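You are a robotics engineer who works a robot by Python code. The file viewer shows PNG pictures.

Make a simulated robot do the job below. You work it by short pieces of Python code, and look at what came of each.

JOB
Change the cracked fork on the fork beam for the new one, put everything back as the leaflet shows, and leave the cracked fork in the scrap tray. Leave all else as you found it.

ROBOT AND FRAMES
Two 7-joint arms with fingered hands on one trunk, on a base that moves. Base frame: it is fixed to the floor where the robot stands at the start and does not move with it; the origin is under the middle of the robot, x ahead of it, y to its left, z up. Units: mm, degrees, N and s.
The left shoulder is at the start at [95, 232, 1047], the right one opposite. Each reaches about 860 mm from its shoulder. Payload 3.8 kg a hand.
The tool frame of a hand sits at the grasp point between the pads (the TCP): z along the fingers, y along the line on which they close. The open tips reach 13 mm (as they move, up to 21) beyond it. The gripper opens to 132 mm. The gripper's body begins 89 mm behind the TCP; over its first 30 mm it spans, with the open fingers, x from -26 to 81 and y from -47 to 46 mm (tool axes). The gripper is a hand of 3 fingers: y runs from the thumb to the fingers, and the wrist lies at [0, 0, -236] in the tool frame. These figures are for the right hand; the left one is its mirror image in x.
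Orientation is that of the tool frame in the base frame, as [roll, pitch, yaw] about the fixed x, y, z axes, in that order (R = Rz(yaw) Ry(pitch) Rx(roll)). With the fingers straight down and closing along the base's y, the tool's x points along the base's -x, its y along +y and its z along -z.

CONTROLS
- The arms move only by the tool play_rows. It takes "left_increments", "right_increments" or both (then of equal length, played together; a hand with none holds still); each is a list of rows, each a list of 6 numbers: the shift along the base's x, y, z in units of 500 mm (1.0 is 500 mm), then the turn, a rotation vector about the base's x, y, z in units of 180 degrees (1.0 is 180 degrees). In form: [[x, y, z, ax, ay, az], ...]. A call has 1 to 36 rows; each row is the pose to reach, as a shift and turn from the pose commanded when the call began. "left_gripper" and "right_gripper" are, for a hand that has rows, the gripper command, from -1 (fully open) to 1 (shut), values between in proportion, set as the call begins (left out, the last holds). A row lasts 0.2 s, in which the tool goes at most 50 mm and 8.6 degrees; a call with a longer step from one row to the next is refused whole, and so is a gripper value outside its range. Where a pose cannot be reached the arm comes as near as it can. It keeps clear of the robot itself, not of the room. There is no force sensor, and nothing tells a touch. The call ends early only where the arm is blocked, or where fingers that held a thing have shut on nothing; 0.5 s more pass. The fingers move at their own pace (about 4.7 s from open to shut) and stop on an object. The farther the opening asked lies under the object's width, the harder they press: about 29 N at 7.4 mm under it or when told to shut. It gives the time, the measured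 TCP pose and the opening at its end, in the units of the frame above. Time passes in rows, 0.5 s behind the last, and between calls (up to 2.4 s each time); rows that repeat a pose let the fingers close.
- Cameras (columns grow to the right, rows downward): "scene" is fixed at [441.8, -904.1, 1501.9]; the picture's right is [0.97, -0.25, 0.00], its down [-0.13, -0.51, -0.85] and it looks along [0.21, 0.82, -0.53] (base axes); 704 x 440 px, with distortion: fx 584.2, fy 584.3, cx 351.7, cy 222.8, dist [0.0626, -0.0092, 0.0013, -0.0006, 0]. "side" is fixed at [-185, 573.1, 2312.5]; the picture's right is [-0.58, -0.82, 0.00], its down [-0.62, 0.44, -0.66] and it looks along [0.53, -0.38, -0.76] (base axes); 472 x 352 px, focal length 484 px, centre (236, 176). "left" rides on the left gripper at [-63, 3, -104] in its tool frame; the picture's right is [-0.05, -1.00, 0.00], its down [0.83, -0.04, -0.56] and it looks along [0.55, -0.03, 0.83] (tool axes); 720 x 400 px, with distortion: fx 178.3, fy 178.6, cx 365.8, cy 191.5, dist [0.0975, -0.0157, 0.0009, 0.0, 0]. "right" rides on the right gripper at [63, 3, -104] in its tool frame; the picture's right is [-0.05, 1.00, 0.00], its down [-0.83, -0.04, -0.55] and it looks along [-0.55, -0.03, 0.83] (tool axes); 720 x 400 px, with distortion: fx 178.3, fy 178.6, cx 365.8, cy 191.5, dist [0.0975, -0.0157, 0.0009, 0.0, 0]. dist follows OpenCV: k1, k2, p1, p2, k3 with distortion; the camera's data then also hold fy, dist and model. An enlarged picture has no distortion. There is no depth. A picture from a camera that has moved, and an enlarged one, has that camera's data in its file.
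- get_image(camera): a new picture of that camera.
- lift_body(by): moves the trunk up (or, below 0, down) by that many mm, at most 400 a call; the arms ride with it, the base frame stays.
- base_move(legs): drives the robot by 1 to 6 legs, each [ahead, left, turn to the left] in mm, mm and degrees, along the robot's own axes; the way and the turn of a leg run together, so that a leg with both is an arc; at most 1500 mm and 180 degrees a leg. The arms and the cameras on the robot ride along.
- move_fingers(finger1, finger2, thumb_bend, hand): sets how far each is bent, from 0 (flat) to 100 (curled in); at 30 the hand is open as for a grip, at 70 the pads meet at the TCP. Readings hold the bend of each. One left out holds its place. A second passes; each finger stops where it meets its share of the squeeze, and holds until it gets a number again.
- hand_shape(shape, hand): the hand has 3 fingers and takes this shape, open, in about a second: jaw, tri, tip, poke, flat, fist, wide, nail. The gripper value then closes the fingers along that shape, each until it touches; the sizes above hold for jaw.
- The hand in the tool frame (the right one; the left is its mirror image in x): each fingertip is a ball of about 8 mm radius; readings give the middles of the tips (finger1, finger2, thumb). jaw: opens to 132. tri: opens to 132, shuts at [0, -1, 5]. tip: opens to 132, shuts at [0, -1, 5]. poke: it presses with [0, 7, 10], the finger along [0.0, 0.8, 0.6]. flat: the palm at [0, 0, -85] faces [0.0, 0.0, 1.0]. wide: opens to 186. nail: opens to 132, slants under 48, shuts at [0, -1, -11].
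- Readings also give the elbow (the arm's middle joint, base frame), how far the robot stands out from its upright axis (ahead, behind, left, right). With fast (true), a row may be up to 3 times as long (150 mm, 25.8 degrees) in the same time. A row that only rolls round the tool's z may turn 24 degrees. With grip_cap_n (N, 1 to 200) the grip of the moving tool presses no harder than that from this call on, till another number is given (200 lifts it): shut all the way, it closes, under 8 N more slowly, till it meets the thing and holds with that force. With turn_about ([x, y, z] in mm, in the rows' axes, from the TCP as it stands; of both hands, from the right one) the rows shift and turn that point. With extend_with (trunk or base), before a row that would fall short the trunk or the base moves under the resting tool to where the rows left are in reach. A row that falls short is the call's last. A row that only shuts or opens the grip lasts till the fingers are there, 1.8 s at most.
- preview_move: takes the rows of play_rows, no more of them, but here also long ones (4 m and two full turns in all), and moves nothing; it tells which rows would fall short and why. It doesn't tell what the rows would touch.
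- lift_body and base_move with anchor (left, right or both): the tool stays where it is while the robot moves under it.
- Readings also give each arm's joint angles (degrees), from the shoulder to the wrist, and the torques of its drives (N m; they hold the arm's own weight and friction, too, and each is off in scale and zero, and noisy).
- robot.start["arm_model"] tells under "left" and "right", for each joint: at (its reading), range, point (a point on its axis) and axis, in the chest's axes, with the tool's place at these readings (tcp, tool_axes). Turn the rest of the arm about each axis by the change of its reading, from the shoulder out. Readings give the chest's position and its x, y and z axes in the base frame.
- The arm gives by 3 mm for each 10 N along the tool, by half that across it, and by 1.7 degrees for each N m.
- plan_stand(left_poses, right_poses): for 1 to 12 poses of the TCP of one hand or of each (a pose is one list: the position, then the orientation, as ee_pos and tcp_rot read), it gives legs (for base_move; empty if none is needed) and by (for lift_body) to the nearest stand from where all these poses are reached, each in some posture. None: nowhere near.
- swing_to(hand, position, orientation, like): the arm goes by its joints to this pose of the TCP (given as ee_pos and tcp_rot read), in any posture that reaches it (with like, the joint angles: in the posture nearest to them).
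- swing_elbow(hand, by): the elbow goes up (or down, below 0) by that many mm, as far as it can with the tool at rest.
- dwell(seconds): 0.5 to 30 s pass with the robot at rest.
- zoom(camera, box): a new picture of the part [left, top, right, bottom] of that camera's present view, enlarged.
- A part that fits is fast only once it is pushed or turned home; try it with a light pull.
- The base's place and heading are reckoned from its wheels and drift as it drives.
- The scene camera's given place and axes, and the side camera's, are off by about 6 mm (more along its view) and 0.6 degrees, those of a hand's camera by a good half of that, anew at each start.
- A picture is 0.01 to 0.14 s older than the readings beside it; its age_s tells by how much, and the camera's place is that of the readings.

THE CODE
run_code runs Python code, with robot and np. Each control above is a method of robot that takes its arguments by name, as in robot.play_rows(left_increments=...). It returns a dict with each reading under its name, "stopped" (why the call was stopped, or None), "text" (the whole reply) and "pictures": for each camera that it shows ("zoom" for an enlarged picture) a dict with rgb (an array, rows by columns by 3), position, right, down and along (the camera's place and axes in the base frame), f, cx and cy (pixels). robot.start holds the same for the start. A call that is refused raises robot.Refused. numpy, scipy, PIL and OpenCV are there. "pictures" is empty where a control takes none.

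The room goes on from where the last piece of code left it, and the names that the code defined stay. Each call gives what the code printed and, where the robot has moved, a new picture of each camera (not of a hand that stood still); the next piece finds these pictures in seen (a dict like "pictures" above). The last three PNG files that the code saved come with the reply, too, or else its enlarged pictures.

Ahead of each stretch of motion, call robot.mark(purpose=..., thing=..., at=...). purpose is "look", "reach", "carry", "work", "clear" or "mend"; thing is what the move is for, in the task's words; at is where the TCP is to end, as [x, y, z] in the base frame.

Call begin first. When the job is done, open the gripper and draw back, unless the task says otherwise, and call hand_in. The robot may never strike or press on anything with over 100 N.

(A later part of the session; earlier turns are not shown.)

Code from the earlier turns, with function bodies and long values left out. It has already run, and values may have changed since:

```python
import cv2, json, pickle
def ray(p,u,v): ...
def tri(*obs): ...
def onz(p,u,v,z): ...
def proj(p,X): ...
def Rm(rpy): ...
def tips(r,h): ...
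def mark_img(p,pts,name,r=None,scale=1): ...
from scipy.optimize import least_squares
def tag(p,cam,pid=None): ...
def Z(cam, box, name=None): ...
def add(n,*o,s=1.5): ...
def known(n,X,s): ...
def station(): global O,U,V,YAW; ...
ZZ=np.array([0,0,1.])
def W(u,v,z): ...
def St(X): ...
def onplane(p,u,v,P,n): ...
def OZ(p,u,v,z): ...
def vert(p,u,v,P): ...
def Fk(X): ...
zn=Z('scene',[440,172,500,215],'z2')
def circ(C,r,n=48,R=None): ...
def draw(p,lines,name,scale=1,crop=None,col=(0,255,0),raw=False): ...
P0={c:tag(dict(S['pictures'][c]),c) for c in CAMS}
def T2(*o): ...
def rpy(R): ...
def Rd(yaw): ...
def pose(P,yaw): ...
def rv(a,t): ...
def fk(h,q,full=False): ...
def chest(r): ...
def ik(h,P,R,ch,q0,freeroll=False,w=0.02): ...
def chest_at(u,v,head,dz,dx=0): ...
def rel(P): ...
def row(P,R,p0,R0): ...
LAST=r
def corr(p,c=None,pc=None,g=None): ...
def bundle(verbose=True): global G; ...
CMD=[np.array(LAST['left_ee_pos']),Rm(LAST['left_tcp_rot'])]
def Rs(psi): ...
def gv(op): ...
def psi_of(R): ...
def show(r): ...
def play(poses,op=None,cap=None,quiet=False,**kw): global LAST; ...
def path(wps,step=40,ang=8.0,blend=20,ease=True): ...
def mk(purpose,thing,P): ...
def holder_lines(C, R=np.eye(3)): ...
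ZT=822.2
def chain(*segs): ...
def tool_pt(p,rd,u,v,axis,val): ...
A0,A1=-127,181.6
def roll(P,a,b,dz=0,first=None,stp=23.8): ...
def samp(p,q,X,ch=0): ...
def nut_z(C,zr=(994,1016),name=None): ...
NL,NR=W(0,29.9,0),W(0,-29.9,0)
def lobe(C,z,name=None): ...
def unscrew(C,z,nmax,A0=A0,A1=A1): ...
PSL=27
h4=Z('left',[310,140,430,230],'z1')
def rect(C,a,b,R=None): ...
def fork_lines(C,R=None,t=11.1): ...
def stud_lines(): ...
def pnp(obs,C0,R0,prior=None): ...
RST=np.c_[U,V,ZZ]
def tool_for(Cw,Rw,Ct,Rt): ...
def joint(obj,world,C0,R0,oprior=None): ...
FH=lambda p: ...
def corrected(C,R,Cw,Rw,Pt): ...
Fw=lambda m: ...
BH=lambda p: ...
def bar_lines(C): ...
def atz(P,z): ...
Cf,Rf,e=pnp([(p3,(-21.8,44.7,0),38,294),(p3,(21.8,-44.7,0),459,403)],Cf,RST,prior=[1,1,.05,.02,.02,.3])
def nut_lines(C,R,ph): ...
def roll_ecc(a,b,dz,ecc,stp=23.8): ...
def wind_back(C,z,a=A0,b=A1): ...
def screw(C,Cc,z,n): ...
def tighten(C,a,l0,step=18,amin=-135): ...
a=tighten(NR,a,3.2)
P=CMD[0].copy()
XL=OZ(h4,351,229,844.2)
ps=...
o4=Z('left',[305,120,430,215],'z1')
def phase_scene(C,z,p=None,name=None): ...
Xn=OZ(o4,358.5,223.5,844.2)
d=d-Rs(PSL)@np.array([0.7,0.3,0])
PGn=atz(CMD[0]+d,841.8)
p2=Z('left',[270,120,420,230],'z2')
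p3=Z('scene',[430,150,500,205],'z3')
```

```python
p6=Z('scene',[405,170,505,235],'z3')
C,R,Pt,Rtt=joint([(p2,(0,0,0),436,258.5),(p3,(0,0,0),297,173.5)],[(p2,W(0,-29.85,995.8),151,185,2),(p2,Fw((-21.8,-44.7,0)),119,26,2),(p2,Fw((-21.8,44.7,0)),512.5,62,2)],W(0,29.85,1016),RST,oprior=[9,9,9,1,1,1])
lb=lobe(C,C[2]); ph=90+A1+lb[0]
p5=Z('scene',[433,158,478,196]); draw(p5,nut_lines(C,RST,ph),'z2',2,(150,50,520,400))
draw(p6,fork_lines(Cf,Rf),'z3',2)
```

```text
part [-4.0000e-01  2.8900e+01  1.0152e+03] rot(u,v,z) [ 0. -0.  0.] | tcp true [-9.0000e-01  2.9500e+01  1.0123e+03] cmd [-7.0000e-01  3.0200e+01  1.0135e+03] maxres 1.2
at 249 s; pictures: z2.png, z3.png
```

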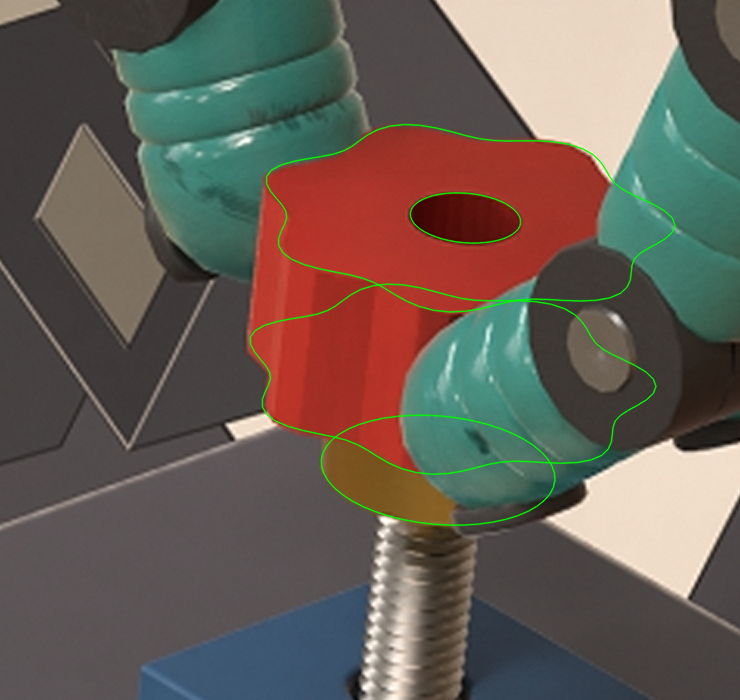

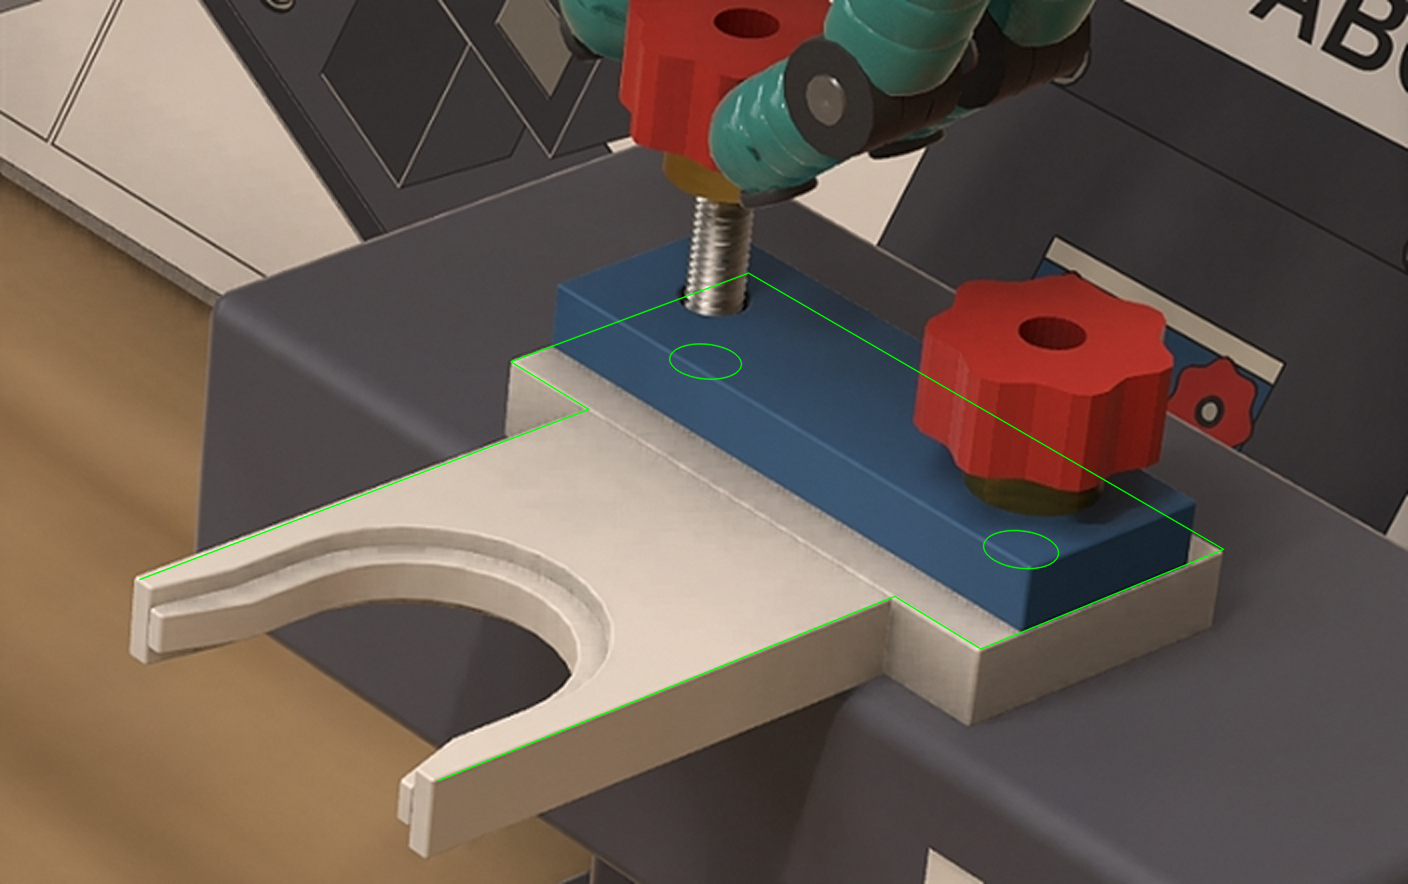

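```python
d=W(0,29.85,0)-C; d[2]=0
P1=CMD[0]+0.8*d; zc=CMD[0][2]-C[2]-1.0
r=play(path([(atz(P1,zc+1014),Rs(A1)),(atz(P1,zc+1008.5),Rs(A1))],step=1.8,blend=.5))
m=nut_z(NL,name='z3'); print(m)
if m[0]<1010.3 and m[2]>50:
    r=play(path([(CMD[0]-(m[0]-999.6)*ZZ,Rs(A1))],step=3))
    m=nut_z(NL,name='z3'); print(m)
p1=Z('left',[310,140,430,230],'z1')
```

```text
t 250.7 stop None | St [1.000e+00 3.070e+01 1.006e+03] psi -178.4 err [ 1.3 -0.2  0.2] [ 0.07 -0.19 -0.03] open 23.8 tips [[-11.8, 18.4, 5.2], [12.5, 19.5, 5.5], [-0.6, -20.8, 4.0]] 
    q [155.8, 59.6, -103.3, 92.7, -55.2, 87.8, 150.1] tq [13.57, 1.48, 5.86, -4.33, 0.15, -0.17, -0.16]
(1007.77, 0.31, 86)
t 251.7 stop None | St [ -1.2  30.8 999.5] psi -178.4 err [-0.9 -0.1  1.9] [ 0.07 -0.19 -0.03] open 23.2 tips [[-11.8, 18.4, 5.2], [12.5, 19.5, 5.5], [-0.6, -20.8, 4.0]] 
    q [155.2, 59.8, -103.5, 93.6, -55.7, 86.9, 150.4] tq [13.27, 1.08, 6.11, -4.25, 0.2, -0.32, -0.15]
(1000.69, -0.19, 87)
at 252 s; pictures: scene, left, side, z3.png, z1.png
```

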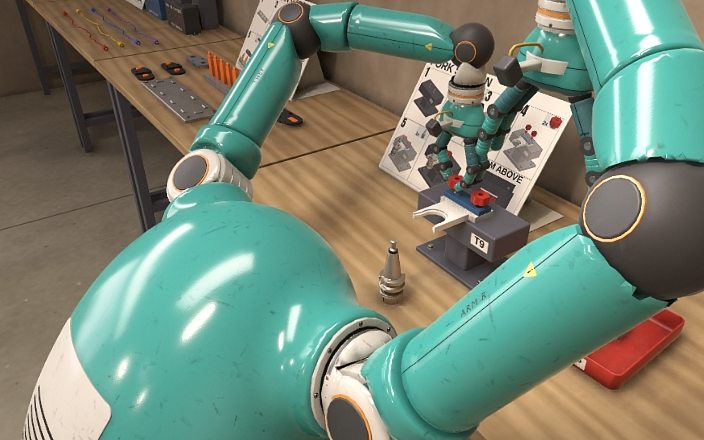

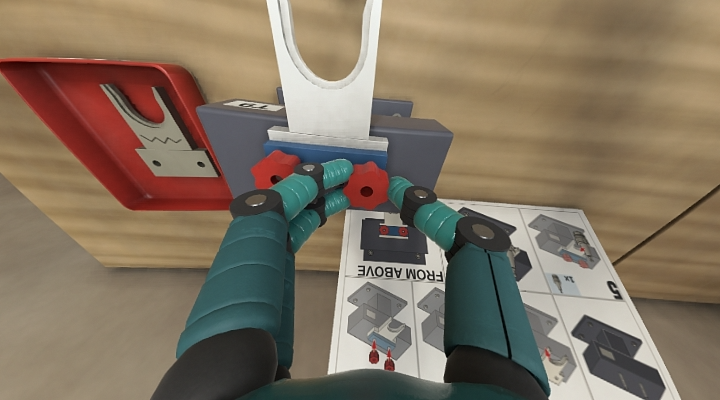

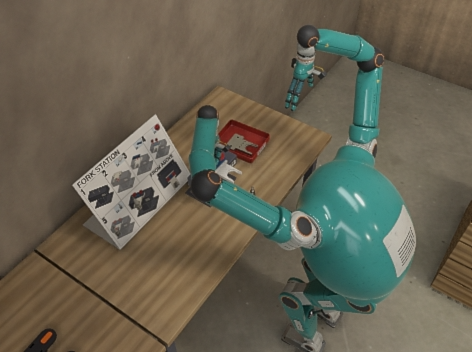

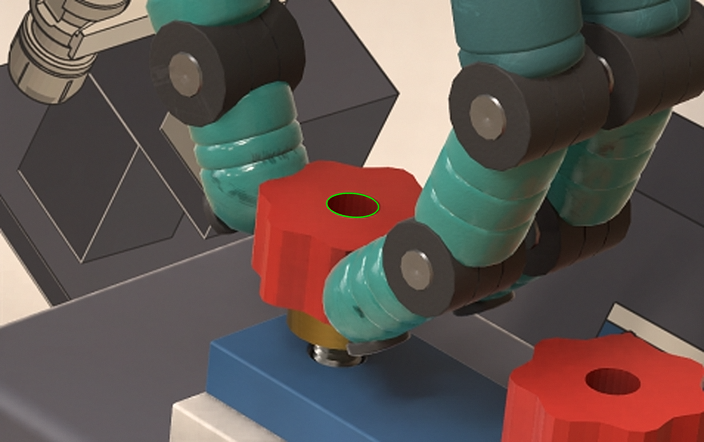

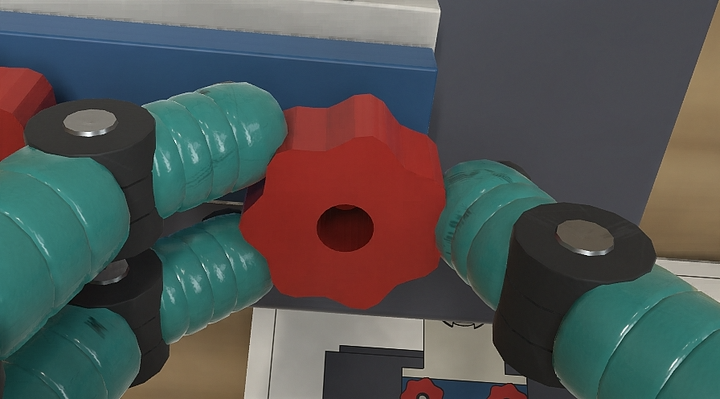

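```python
mk('work','left red nut',W(0,29.9,993.5))
r=play(roll_ecc(A1,A0,-1.3,np.array([0.4,0.8,0])))
m2=nut_z(NL,name='z3'); print(m2,lobe(NL,m2[0],'z2'))
if abs(m2[0]-m[0]+1.07)<.2:
    zL,st=screw(NL,W(0.2,30.1,0),m2[0],3); print(zL,st)
```

```text
t 254.8 stop None | St [-9.000e-01  2.970e+01  9.966e+02] psi -127.1 err [-0.1 -0.6  0.3] [ 0.07 -0.12 -0.13] open 23.2 tips [[-11.8, 18.4, 5.2], [12.5, 19.5, 5.5], [0.1, -20.1, 4.3]] 
    q [131.4, 58.4, -68.0, 93.7, -71.3, 105.0, -149.1] tq [13.81, 1.89, 5.4, -2.76, 0.41, -0.06, -0.22]
(999.63, -0.1, 79) (2.2, 1.19)
0 262.8 (998.57, -0.13, 80) rise -1.06 (0.9, 1.12) (3.3, 1.19) 24.4 [ 0.4  0.3 -0.3] [14.64, 2.58, 6.77, -2.9, 0.27, -0.12, -0.23]
1 270.9 (997.5, -0.11, 80) rise -1.07 (4.8, 1.13) (5.7, 1.13) 24.2 [-0.2 -0.4 -0.2] [14.81, 2.12, 7.07, -3.35, 0.27, -0.23, -0.23]
2 279.0 (996.43, -0.17, 80) rise -1.07 (7.7, 1.07) (3.8, 1.09) 25.1 [ 1.2 -1.1 -0.7] [14.49, 3.13, 6.73, -2.75, 0.19, -0.13, -0.21]
996.43 more
at 279 s; pictures: scene, left, side, z3.png, z2.png
```

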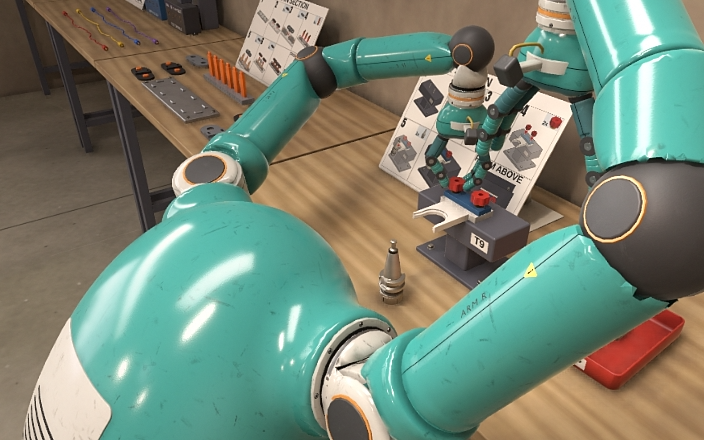

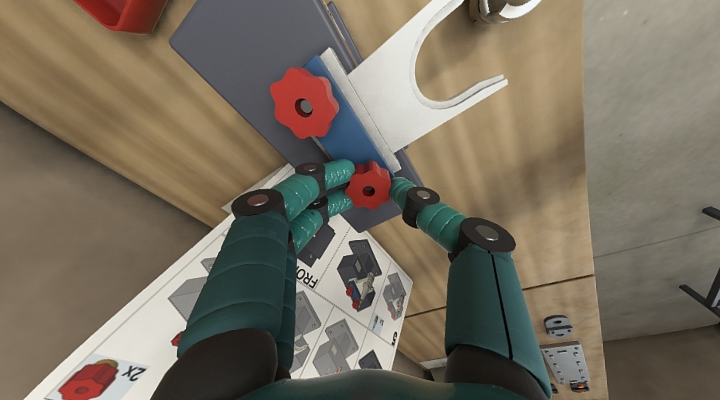

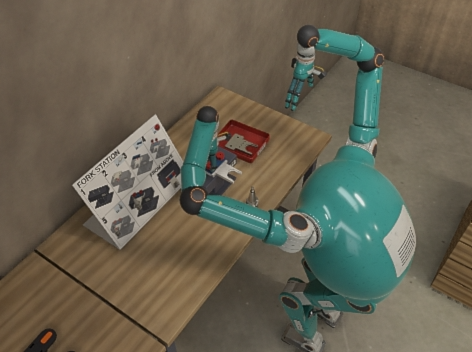

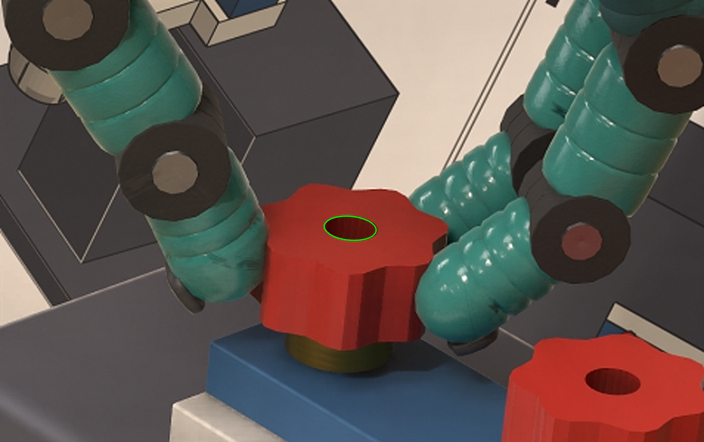

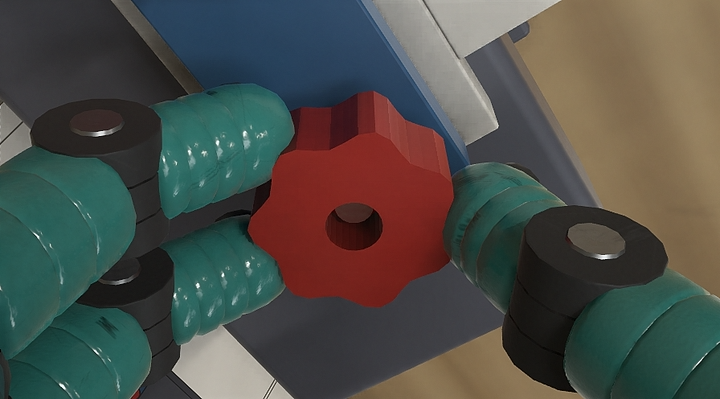

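```python
r=wind_back(W(0.2,30.1,0),zL,b=A1+4); print(lobe(NL,zL)); P=CMD[0].copy()
r=play([(P,CMD[1])]+roll(P,A1+4,A1-206,dz=-0.6)+roll(P-0.6*ZZ,A1-206,A1-294,stp=8.1),op=0); a=A1-294
l=lobe(NL,995.5,'z2'); m=nut_z(NL,name='z3'); print(m,l,phase_scene(NL,m[0]))
```

```text
(0.6, 1.16)
t 288.5 stop None | St [2.000e-01 3.110e+01 9.916e+02] psi -112.0 err [ 0.   1.  -1.9] [ 0.39 -0.21  0.36] open 23.5 tips [[-11.1, 18.8, 4.0], [11.6, 16.6, 4.0], [0.1, -20.1, 3.9]] 
    q [131.7, 58.6, -69.4, 94.1, -71.4, 104.1, -134.1] tq [16.41, 2.37, 8.16, -4.01, -0.43, -0.59, -0.5]
(995.45, -0.14, 78) (5.5, 1.1) 36.5
at 288 s; pictures: scene, left, side, z2.png, z3.png
```

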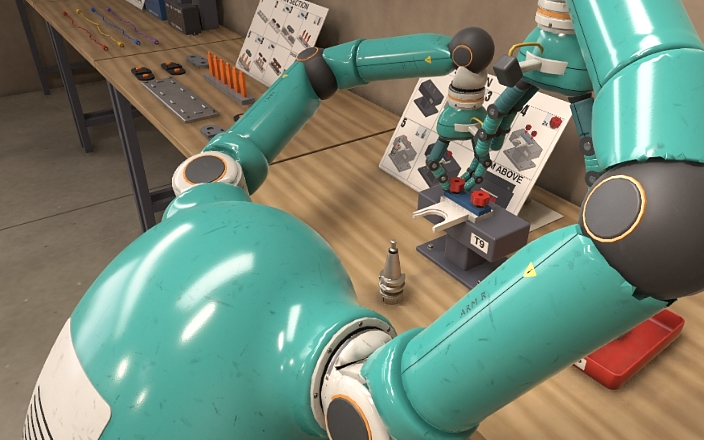

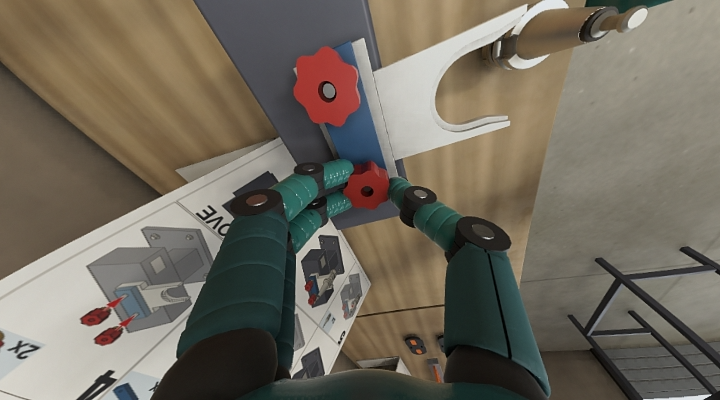

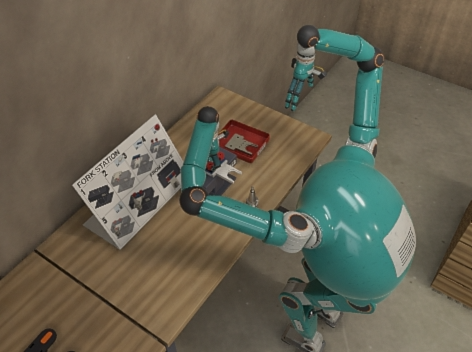

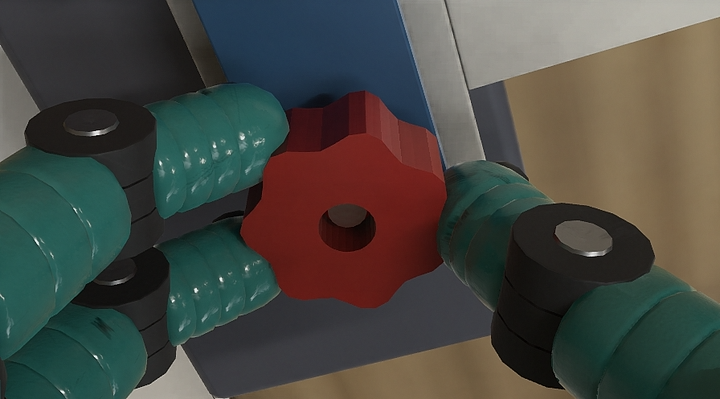

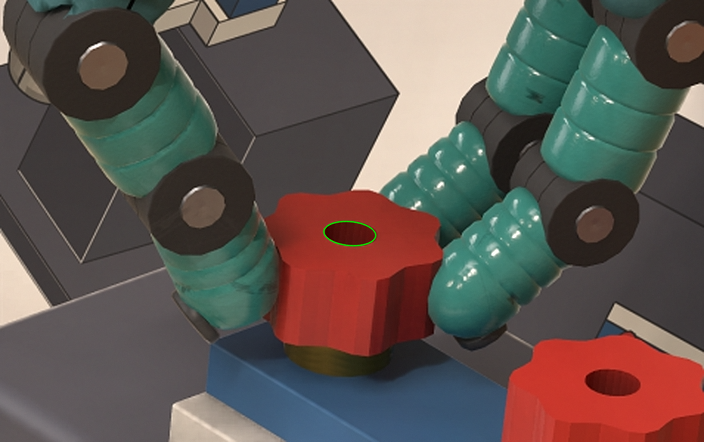

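```python
P=CMD[0].copy()
r=play(roll(P,a,a-15,stp=5.1)); a-=15
l=lobe(NL,995.5); m=nut_z(NL); print(m,l,phase_scene(NL,m[0]))
mk('clear','left red nut',P+30*ZZ)
r=play([(P,CMD[1])],op=38)
l=lobe(NL,995.7,'z2'); m=nut_z(NL,name='z3'); print(m,l,phase_scene(NL,m[0]),'right',nut_z(NR),phase_scene(NR,995.77))
```

```text
t 289.4 stop None | St [5.000e-01 3.130e+01 9.915e+02] psi -126.5 err [ 0.3  1.2 -2. ] [ 0.19 -0.06  0.87] open 23.0 tips [[-11.1, 18.8, 4.0], [11.6, 16.6, 4.0], [0.1, -20.1, 3.9]] 
    q [131.4, 58.5, -69.0, 93.9, -71.5, 104.2, -148.7] tq [17.18, 1.63, 8.1, -3.44, -0.06, -0.8, -0.67]
(995.41, -0.15, 80) (7.4, 1.07) 24.5
t 290.6 stop None | St [7.000e-01 2.840e+01 9.911e+02] psi -127.3 err [ 0.5 -1.7 -2.4] [ 0.16 -0.15  0.07] open 38.7 tips [[-12.5, 26.2, 5.5], [11.6, 26.2, 5.8], [0.0, -28.8, 3.9]] 
    q [131.4, 58.4, -68.9, 93.7, -71.5, 104.3, -149.4] tq [14.64, 3.27, 6.51, -2.87, 0.19, -0.1, -0.14]
(995.63, -0.13, 74) (12.3, 1.06) 25.5 right (995.76, 0.03, 89) 38.0
at 291 s; pictures: scene, left, side, z2.png, z3.png
```

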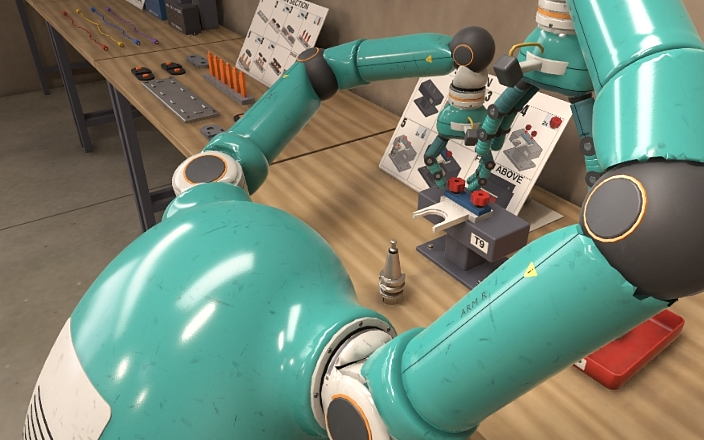

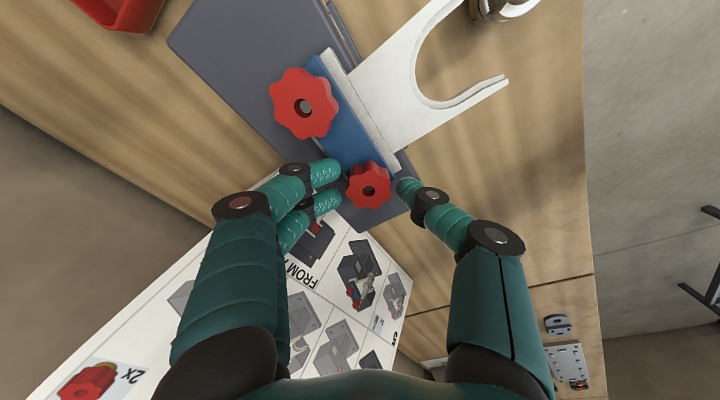

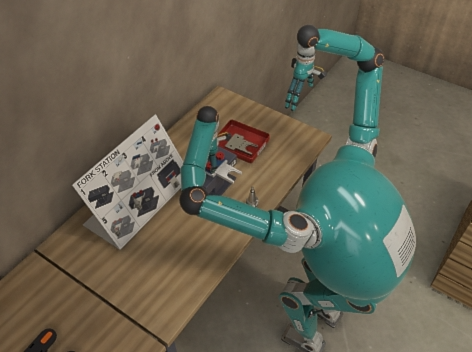

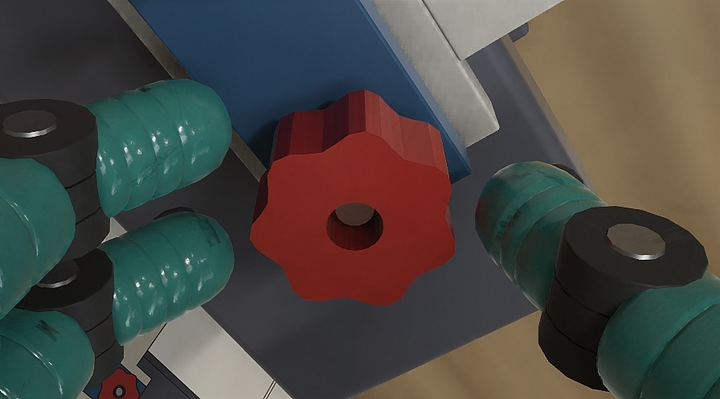

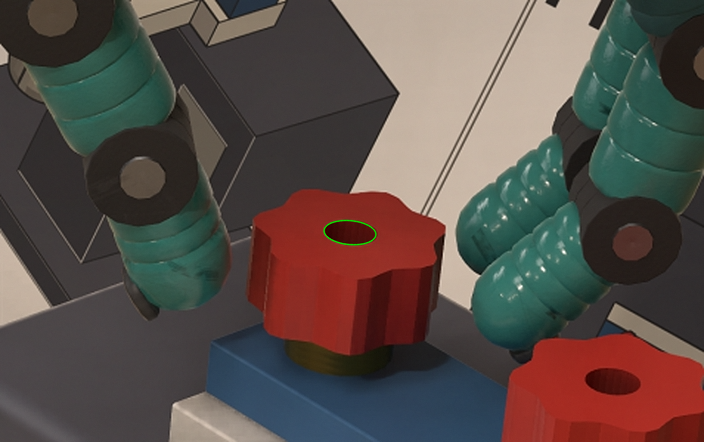

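```python
d1=Z('scene',[355,232,430,310])
mk('reach','tool holder',W(-166,0,886))
P=CMD[0].copy()
r=play(path([(P+20*ZZ,Rs(a+2)),(W(-15,27,1028),Rs(a+8)),(W(-160,1,1015),Rs(-94)),(W(-167,0,975),Rs(-90))],step=28,ang=8.4,blend=16)))
q1=Z('left',[290,100,480,240]); 
L=holder_lines(W(-165.5,0.3,ZT+40)); draw(d1,L,'z2',2,(220,0,480,442)); draw(q1,L,'z1',2)
```

```text
Traceback (most recent call last):
  File "code85", line 5
    r=play(path([(P+20*ZZ,Rs(a+2)),(W(-15,27,1028),Rs(a+8)),(W(-160,1,1015),Rs(-94)),(W(-167,0,975),Rs(-90))],step=28,ang=8.4,blend=16)))
                                                                                                                                        ^
SyntaxError: unmatched ')'
at 291 s; pictures: none, as the robot has not moved
```

```python
d1=Z('scene',[355,232,430,310])
mk('reach','tool holder',W(-166,0,886))
P=CMD[0].copy()
r=play(path([(P+20*ZZ,Rs(a+2)),(W(-15,27,1028),Rs(a+8)),(W(-160,1,1015),Rs(-94)),(W(-167,0,975),Rs(-90))],step=28,ang=8.4,blend=16))
q1=Z('left',[290,100,480,240])
L=holder_lines(W(-165.5,0.3,ZT+40)); draw(d1,L,'z2',2,(220,0,480,442)); draw(q1,L,'z1',2)
```

```text
t 293.1 stop None | St [-168.9   -2.4  975.6] psi -89.6 err [-1.9 -2.4  0.6] [ 0.13 -0.06  0.37] open 38.7 tips [[-12.5, 26.2, 5.5], [12.1, 26.5, 5.2], [0.0, -28.8, 3.9]] 
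    q [142.3, 63.1, -73.3, 126.8, -57.8, 90.6, -83.6] tq [10.91, 1.11, 5.33, -4.34, 0.1, -0.17, -0.19]
at 293 s; pictures: scene, left, side, z2.png, z1.png
```

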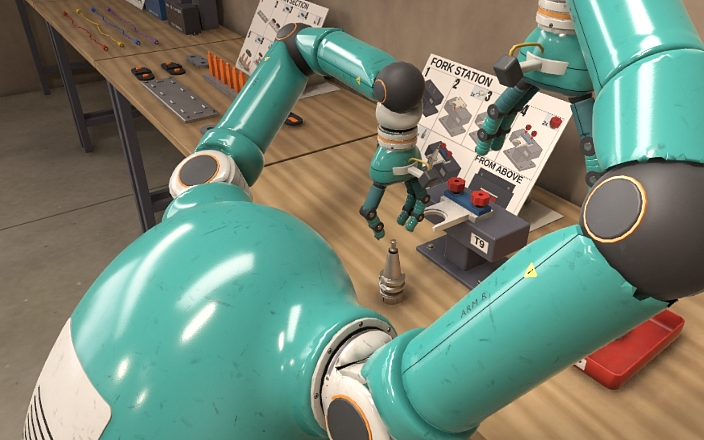

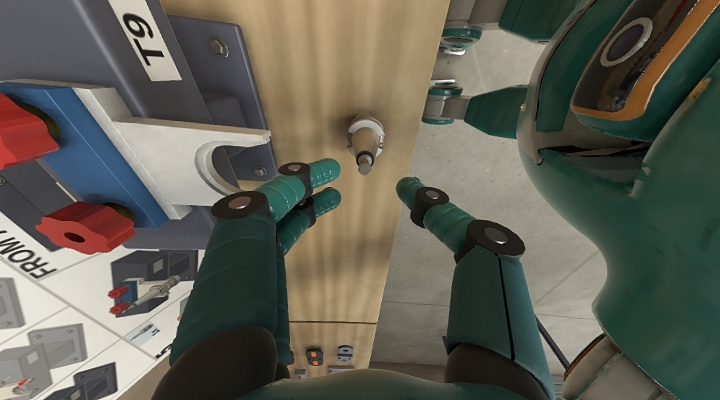

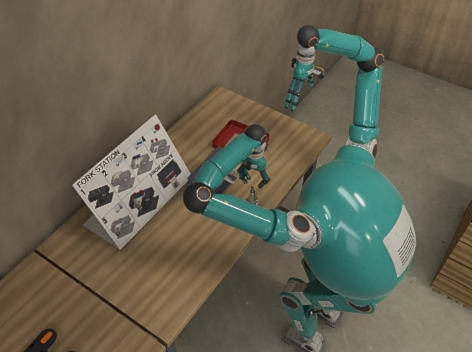

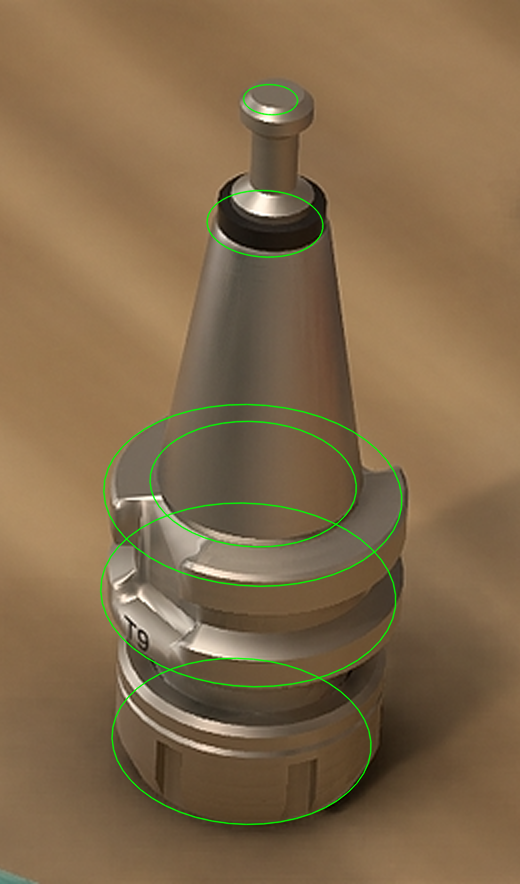

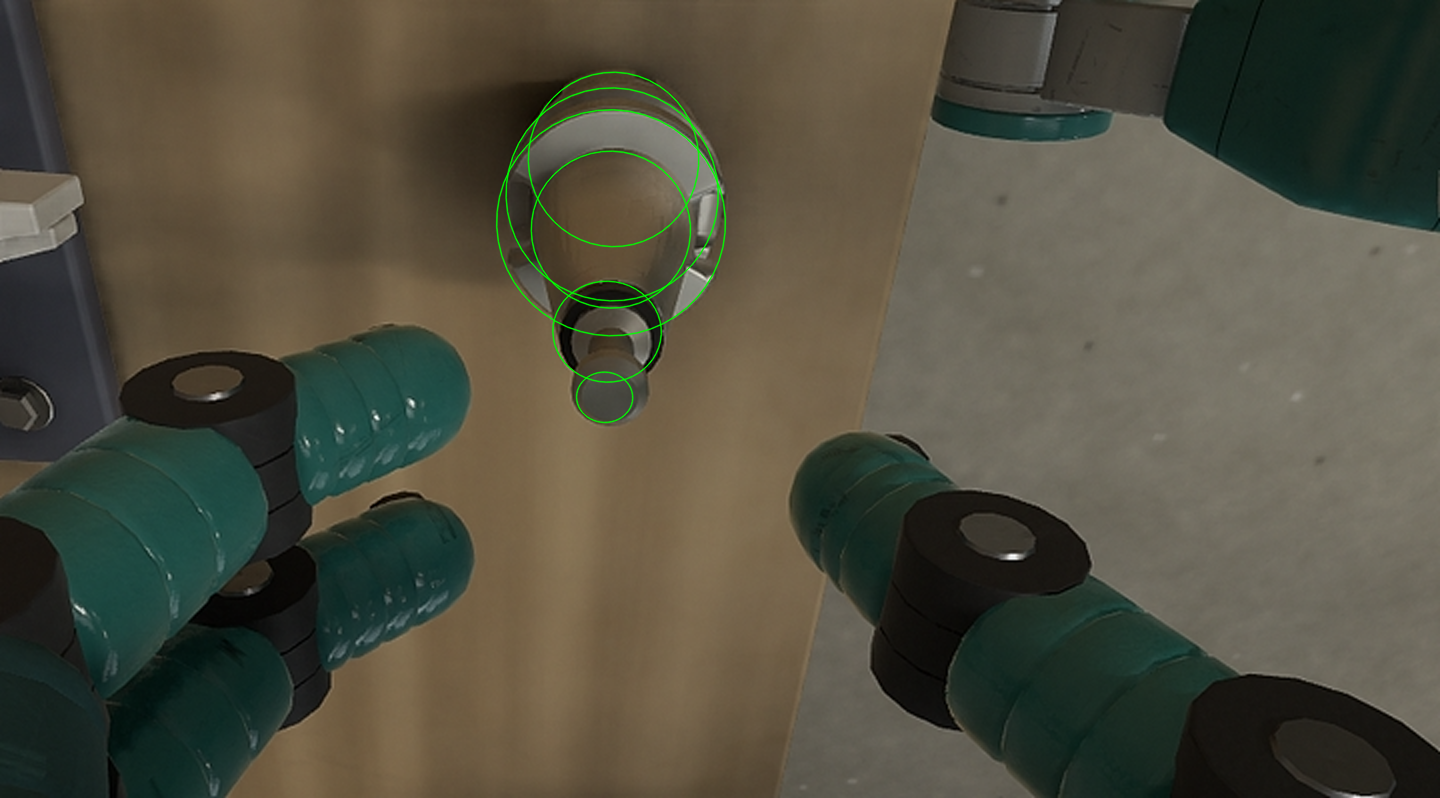

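```python
PH=atz(CMD[0]+1.0*U+1.8*V,886.2)
r=play(path([(PH+60*ZZ,Rs(-90)),(PH,Rs(-90))],step=24))
r=play([(PH,Rs(-90))],op=0)
q2=Z('left',[290,110,450,290],'z3')
mk('carry','tool holder',W(-78,0,981.5))
r=play(chain(([(PH+8*ZZ,Rs(-90))],dict(step=4,ease=False)),([(atz(PH,983),Rs(-90)),(atz(PH,983)+38*U,Rs(-90))],dict(step=22,blend=18))))
q3=Z('left',[280,110,450,290]); q4=Z('scene',[365,165,475,265])
L=holder_lines(W(-127,0.2,958))+fork_lines(Cf,Rf)[:2]; draw(q3,L,'z1',2,(150,0,550,399)); draw(q4,L,'z2',2,(180,20,560,442))
```

```text
t 294.5 stop None | St [-1.659e+02  5.000e-01  8.848e+02] psi -89.7 err [ 0.1 -1.3 -1.4] [ 0.13 -0.06  0.27] open 38.7 tips [[-12.5, 26.2, 5.5], [12.1, 26.5, 5.2], [0.0, -28.8, 3.9]] 
    q [132.1, 61.3, -78.2, 133.8, -71.6, 83.6, -79.3] tq [12.05, 2.6, 5.96, -3.37, 0.22, -0.1, -0.21]
t 296.0 stop None | St [-164.8    1.7  885.1] psi -89.8 err [ 1.2 -0.1 -1.1] [ 0.27 -0.43  0.17] open 25.1 tips [[-11.8, 22.3, 6.0], [12.5, 22.5, 6.0], [0.4, -21.6, 5.2]] 
    q [132.2, 61.4, -78.1, 133.9, -71.8, 83.6, -79.2] tq [11.97, 1.82, 5.43, -2.78, 0.53, -0.24, -0.14]
t 298.3 stop None | St [-127.1    1.1  982.7] psi -89.8 err [ 0.9 -0.7 -0.3] [0.06 0.13 0.17] open 23.1 tips [[-12.2, 19.4, 4.8], [11.9, 17.5, 4.1], [-0.5, -18.5, 3.6]] 
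    q [139.6, 62.6, -72.7, 119.2, -60.3, 94.5, -90.3] tq [13.61, 1.97, 7.1, -4.76, 0.09, -0.2, -0.17]
at 298 s; pictures: scene, left, side, z3.png, z1.png, z2.png
```

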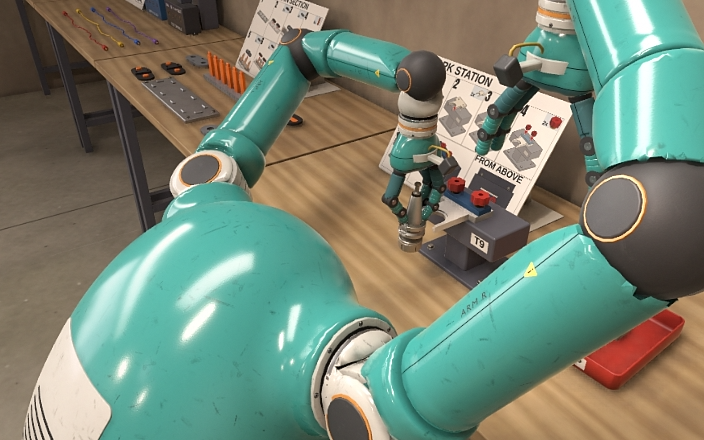

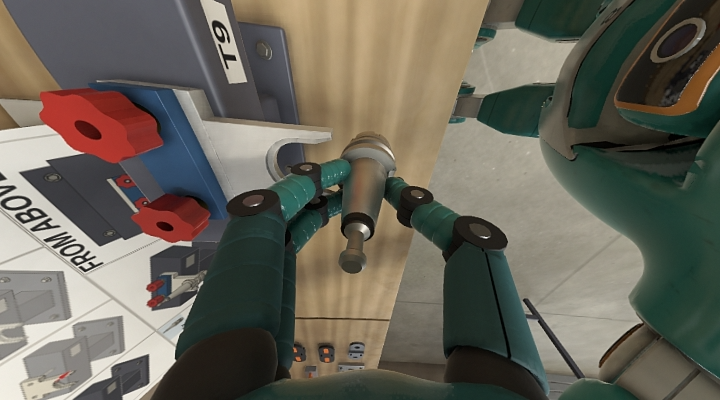

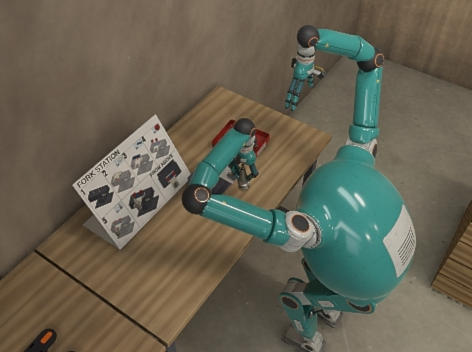

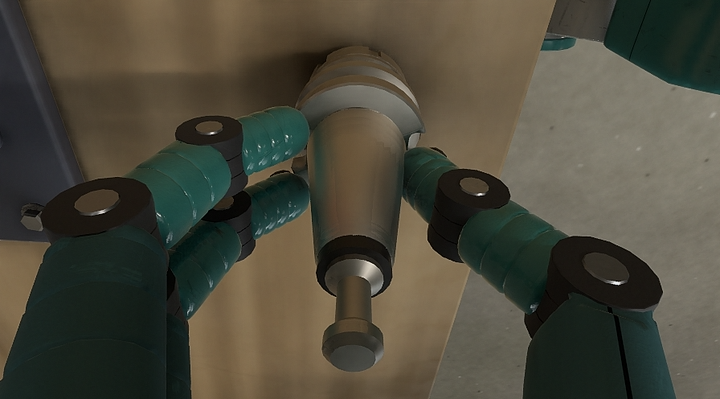

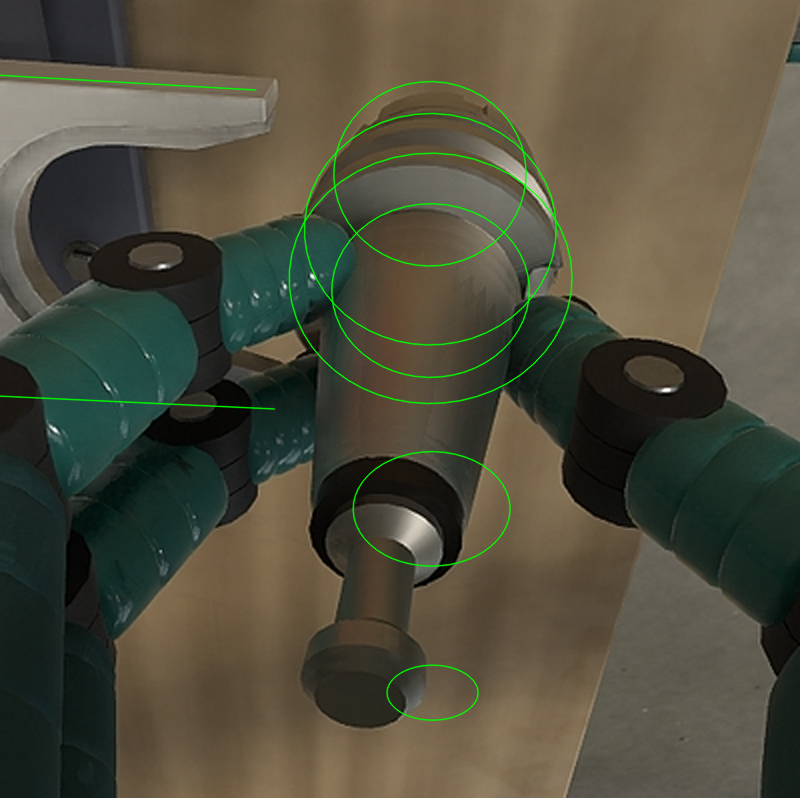

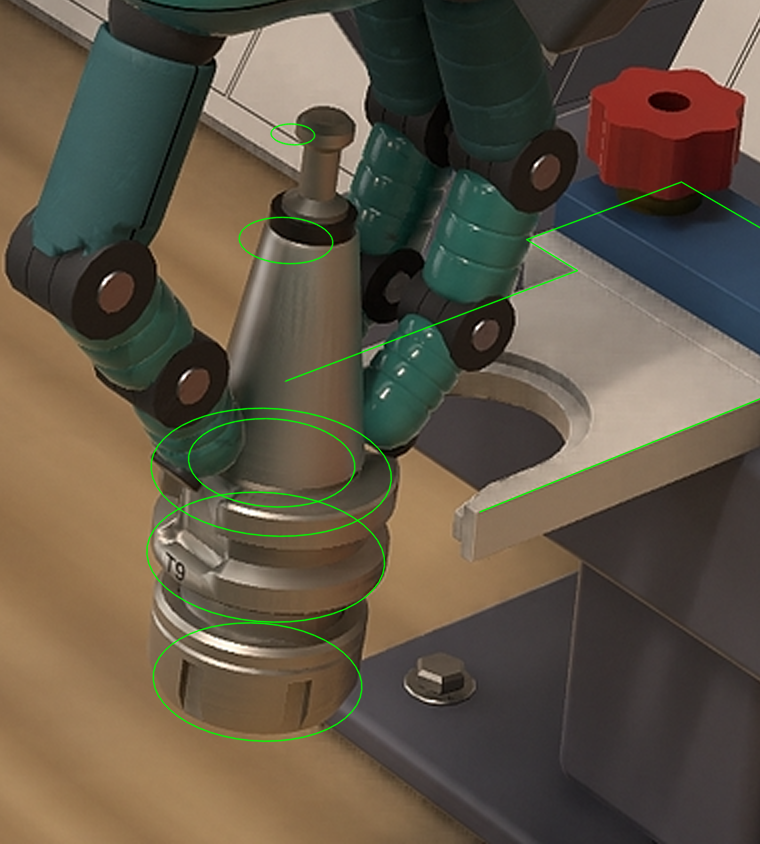

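```python
q5=Z('scene',[385,178,440,258]); draw(q5,[],'z2',2,(230,0,480,442))
q6=Z('left',[320,122,415,282]); draw(q6,[],'z1',2,(230,0,490,399))
q7=Z('left',[60,70,345,250],'z3')
```

```text
at 298 s; pictures: z2.png, z1.png, z3.png
```

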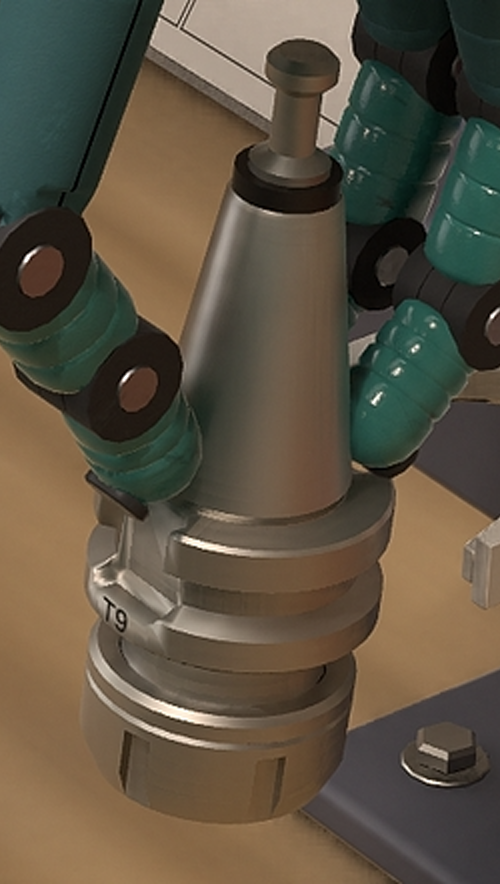

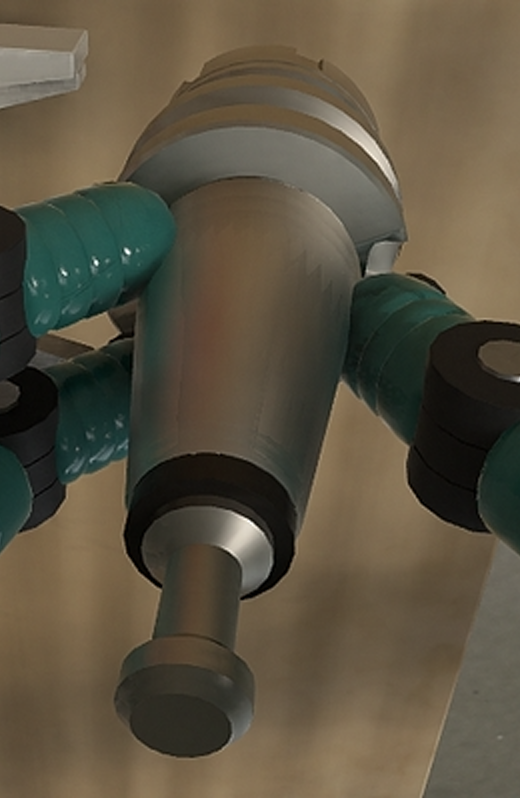

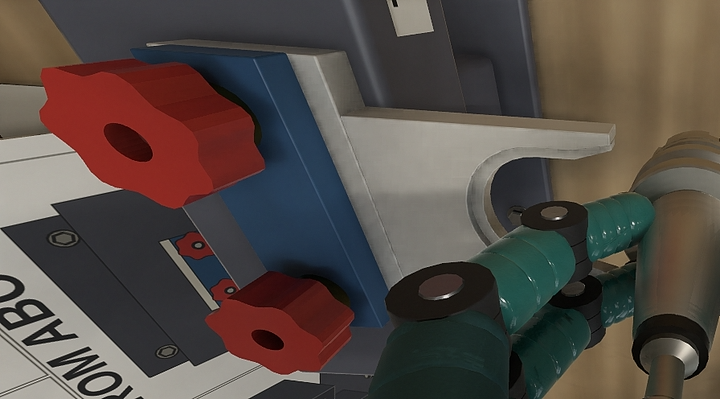

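```python
def cv_(pts,off=(230,0)): return [(off[0]+(x+.5)/2-.5,off[1]+(y+.5)/2-.5) for x,y in pts]
def fit_holder(tops,edges,world,C0):
    Pm=np.array(LAST['left_ee_pos']); nom=np.array([[969,15.9],[967,22.8],[918,21.]])
    def cam(p,x):
        q=corr(p)
        if p['cam']=='left':
            D=cv2.Rodrigues(np.radians(x[8:11]))[0]; q['position']=Pm+x[5:8]+D@(q['position']-Pm)
            for k in('right','down','along'): q[k]=D@q[k]
        return q
    def f(x):
        C=C0+x[:3]; R=cv2.Rodrigues(np.radians(x[3]*U+x[4]*V))[0]; pr=nom+x[11:].reshape(3,2); e=[]
        for p,uv in tops: e.append((proj(cam(p,x),C+R@[0,0,82.5])[0]-uv)/.7)
        for p,k,pts in edges:
            c=proj(cam(p,x),circ(C+R@[0,0,pr[k,0]-958],pr[k,1],360,R)); 
            for uv in pts:
                i=np.linalg.norm(c[:-1]-uv,axis=1).argmin(); t=c[i+1]-c[i]; t/=np.linalg.norm(t); e.append([(uv-c[i])@[-t[1],t[0]]])
        for p,X,u,v in world: e.append((proj(cam(p,x),X)[0]-[u,v])/2)
        return np.concatenate(e+[x[5:11]/[.8,.8,.8,.15,.15,.15],x[11:]/[.7,.2,.7,.3,1,.6]])
    s=least_squares(f,np.zeros(17)); x=s.x
    print('groove',St(C0+x[:3]),'tilt about u,v',x[3:5].round(2),'tcp',St(Pm+x[5:8]),'prof',(nom+x[11:].reshape(3,2)).round(1).tolist(),'maxres',np.abs(s.fun).max().round(1))
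    return C0+x[:3],cv2.Rodrigues(np.radians(x[3]*U+x[4]*V))[0],Pm+x[5:8]
HE=lambda p:[(p,0,cv_([(180,198),(215,181),(255,177),(300,188),(340,222)])),(p,1,cv_([(150,165),(200,135),(258,126),(320,142),(375,185)])),(p,2,cv_([(215,58),(260,46),(335,66),(358,90)]))]
C,R,Pt=fit_holder([(q5,cv_([(303,55)])[0]),(q6,cv_([(181,726)])[0])],
 [(q5,0,cv_([(205,503),(240,514),(275,517),(315,511),(345,495)])),(q5,1,cv_([(200,543),(260,553),(320,548),(370,526)])),(q5,2,cv_([(82,742),(110,790),(215,823),(290,812),(340,770)]))]+HE(q6),
 [(q7,W(0,-29.85,995.8),128,142),(q7,W(0,29.85,995.8),268,340),(q7,Fw((-21.8,-44.7,0)),316,57),(q7,Fw((-21.8,-29.1,0)),341,116)],W(-127,0,958))
draw(q5,holder_lines(C,R),'z2',2,(230,0,480,442))
```

```text
groove [-1.254e+02  3.000e-01  9.600e+02] tilt about u,v [0.77 3.8 ] tcp [-1.259e+02  2.000e-01  9.834e+02] prof [[970.0, 16.1], [967.4, 22.3], [917.2, 20.4]] maxres 2.3
at 298 s; pictures: z2.png
```

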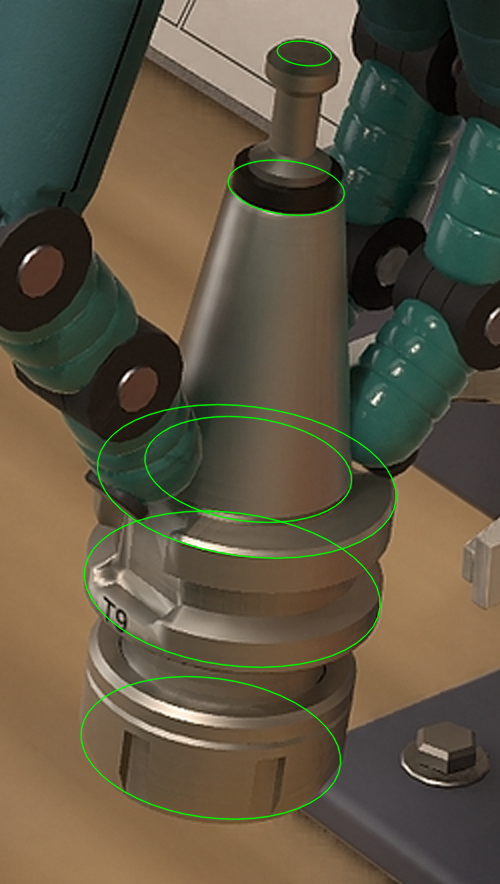

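```python
P1,R1=corrected(C,R,W(-108,0.2,958.3),np.eye(3),Pt)
r=play(path([(P1,R1)],step=8,ang=2))
q5=Z('scene',[392,176,447,256]); draw(q5,holder_lines(W(-108,0.2,958.3)),'z2',2,(230,0,480,442))
q6=Z('left',[320,122,415,282]); draw(q6,[],'z1',2,(230,0,490,399))
q7=Z('left',[100,70,385,250],'z3')
```

```text
t 299.2 stop None | St [-1.111e+02  1.000e-01  9.807e+02] psi -89.8 err [ 1.1 -1.9 -0.5] [0.16 0.06 0.19] open 23.1 tips [[-12.2, 19.4, 4.8], [11.9, 17.5, 4.1], [-0.5, -18.5, 3.6]] 
    q [139.3, 63.1, -72.7, 119.9, -64.4, 93.5, -90.6] tq [14.55, 1.94, 7.26, -4.58, -0.06, -0.18, -0.11]
at 299 s; pictures: scene, left, side, z2.png, z1.png, z3.png
```

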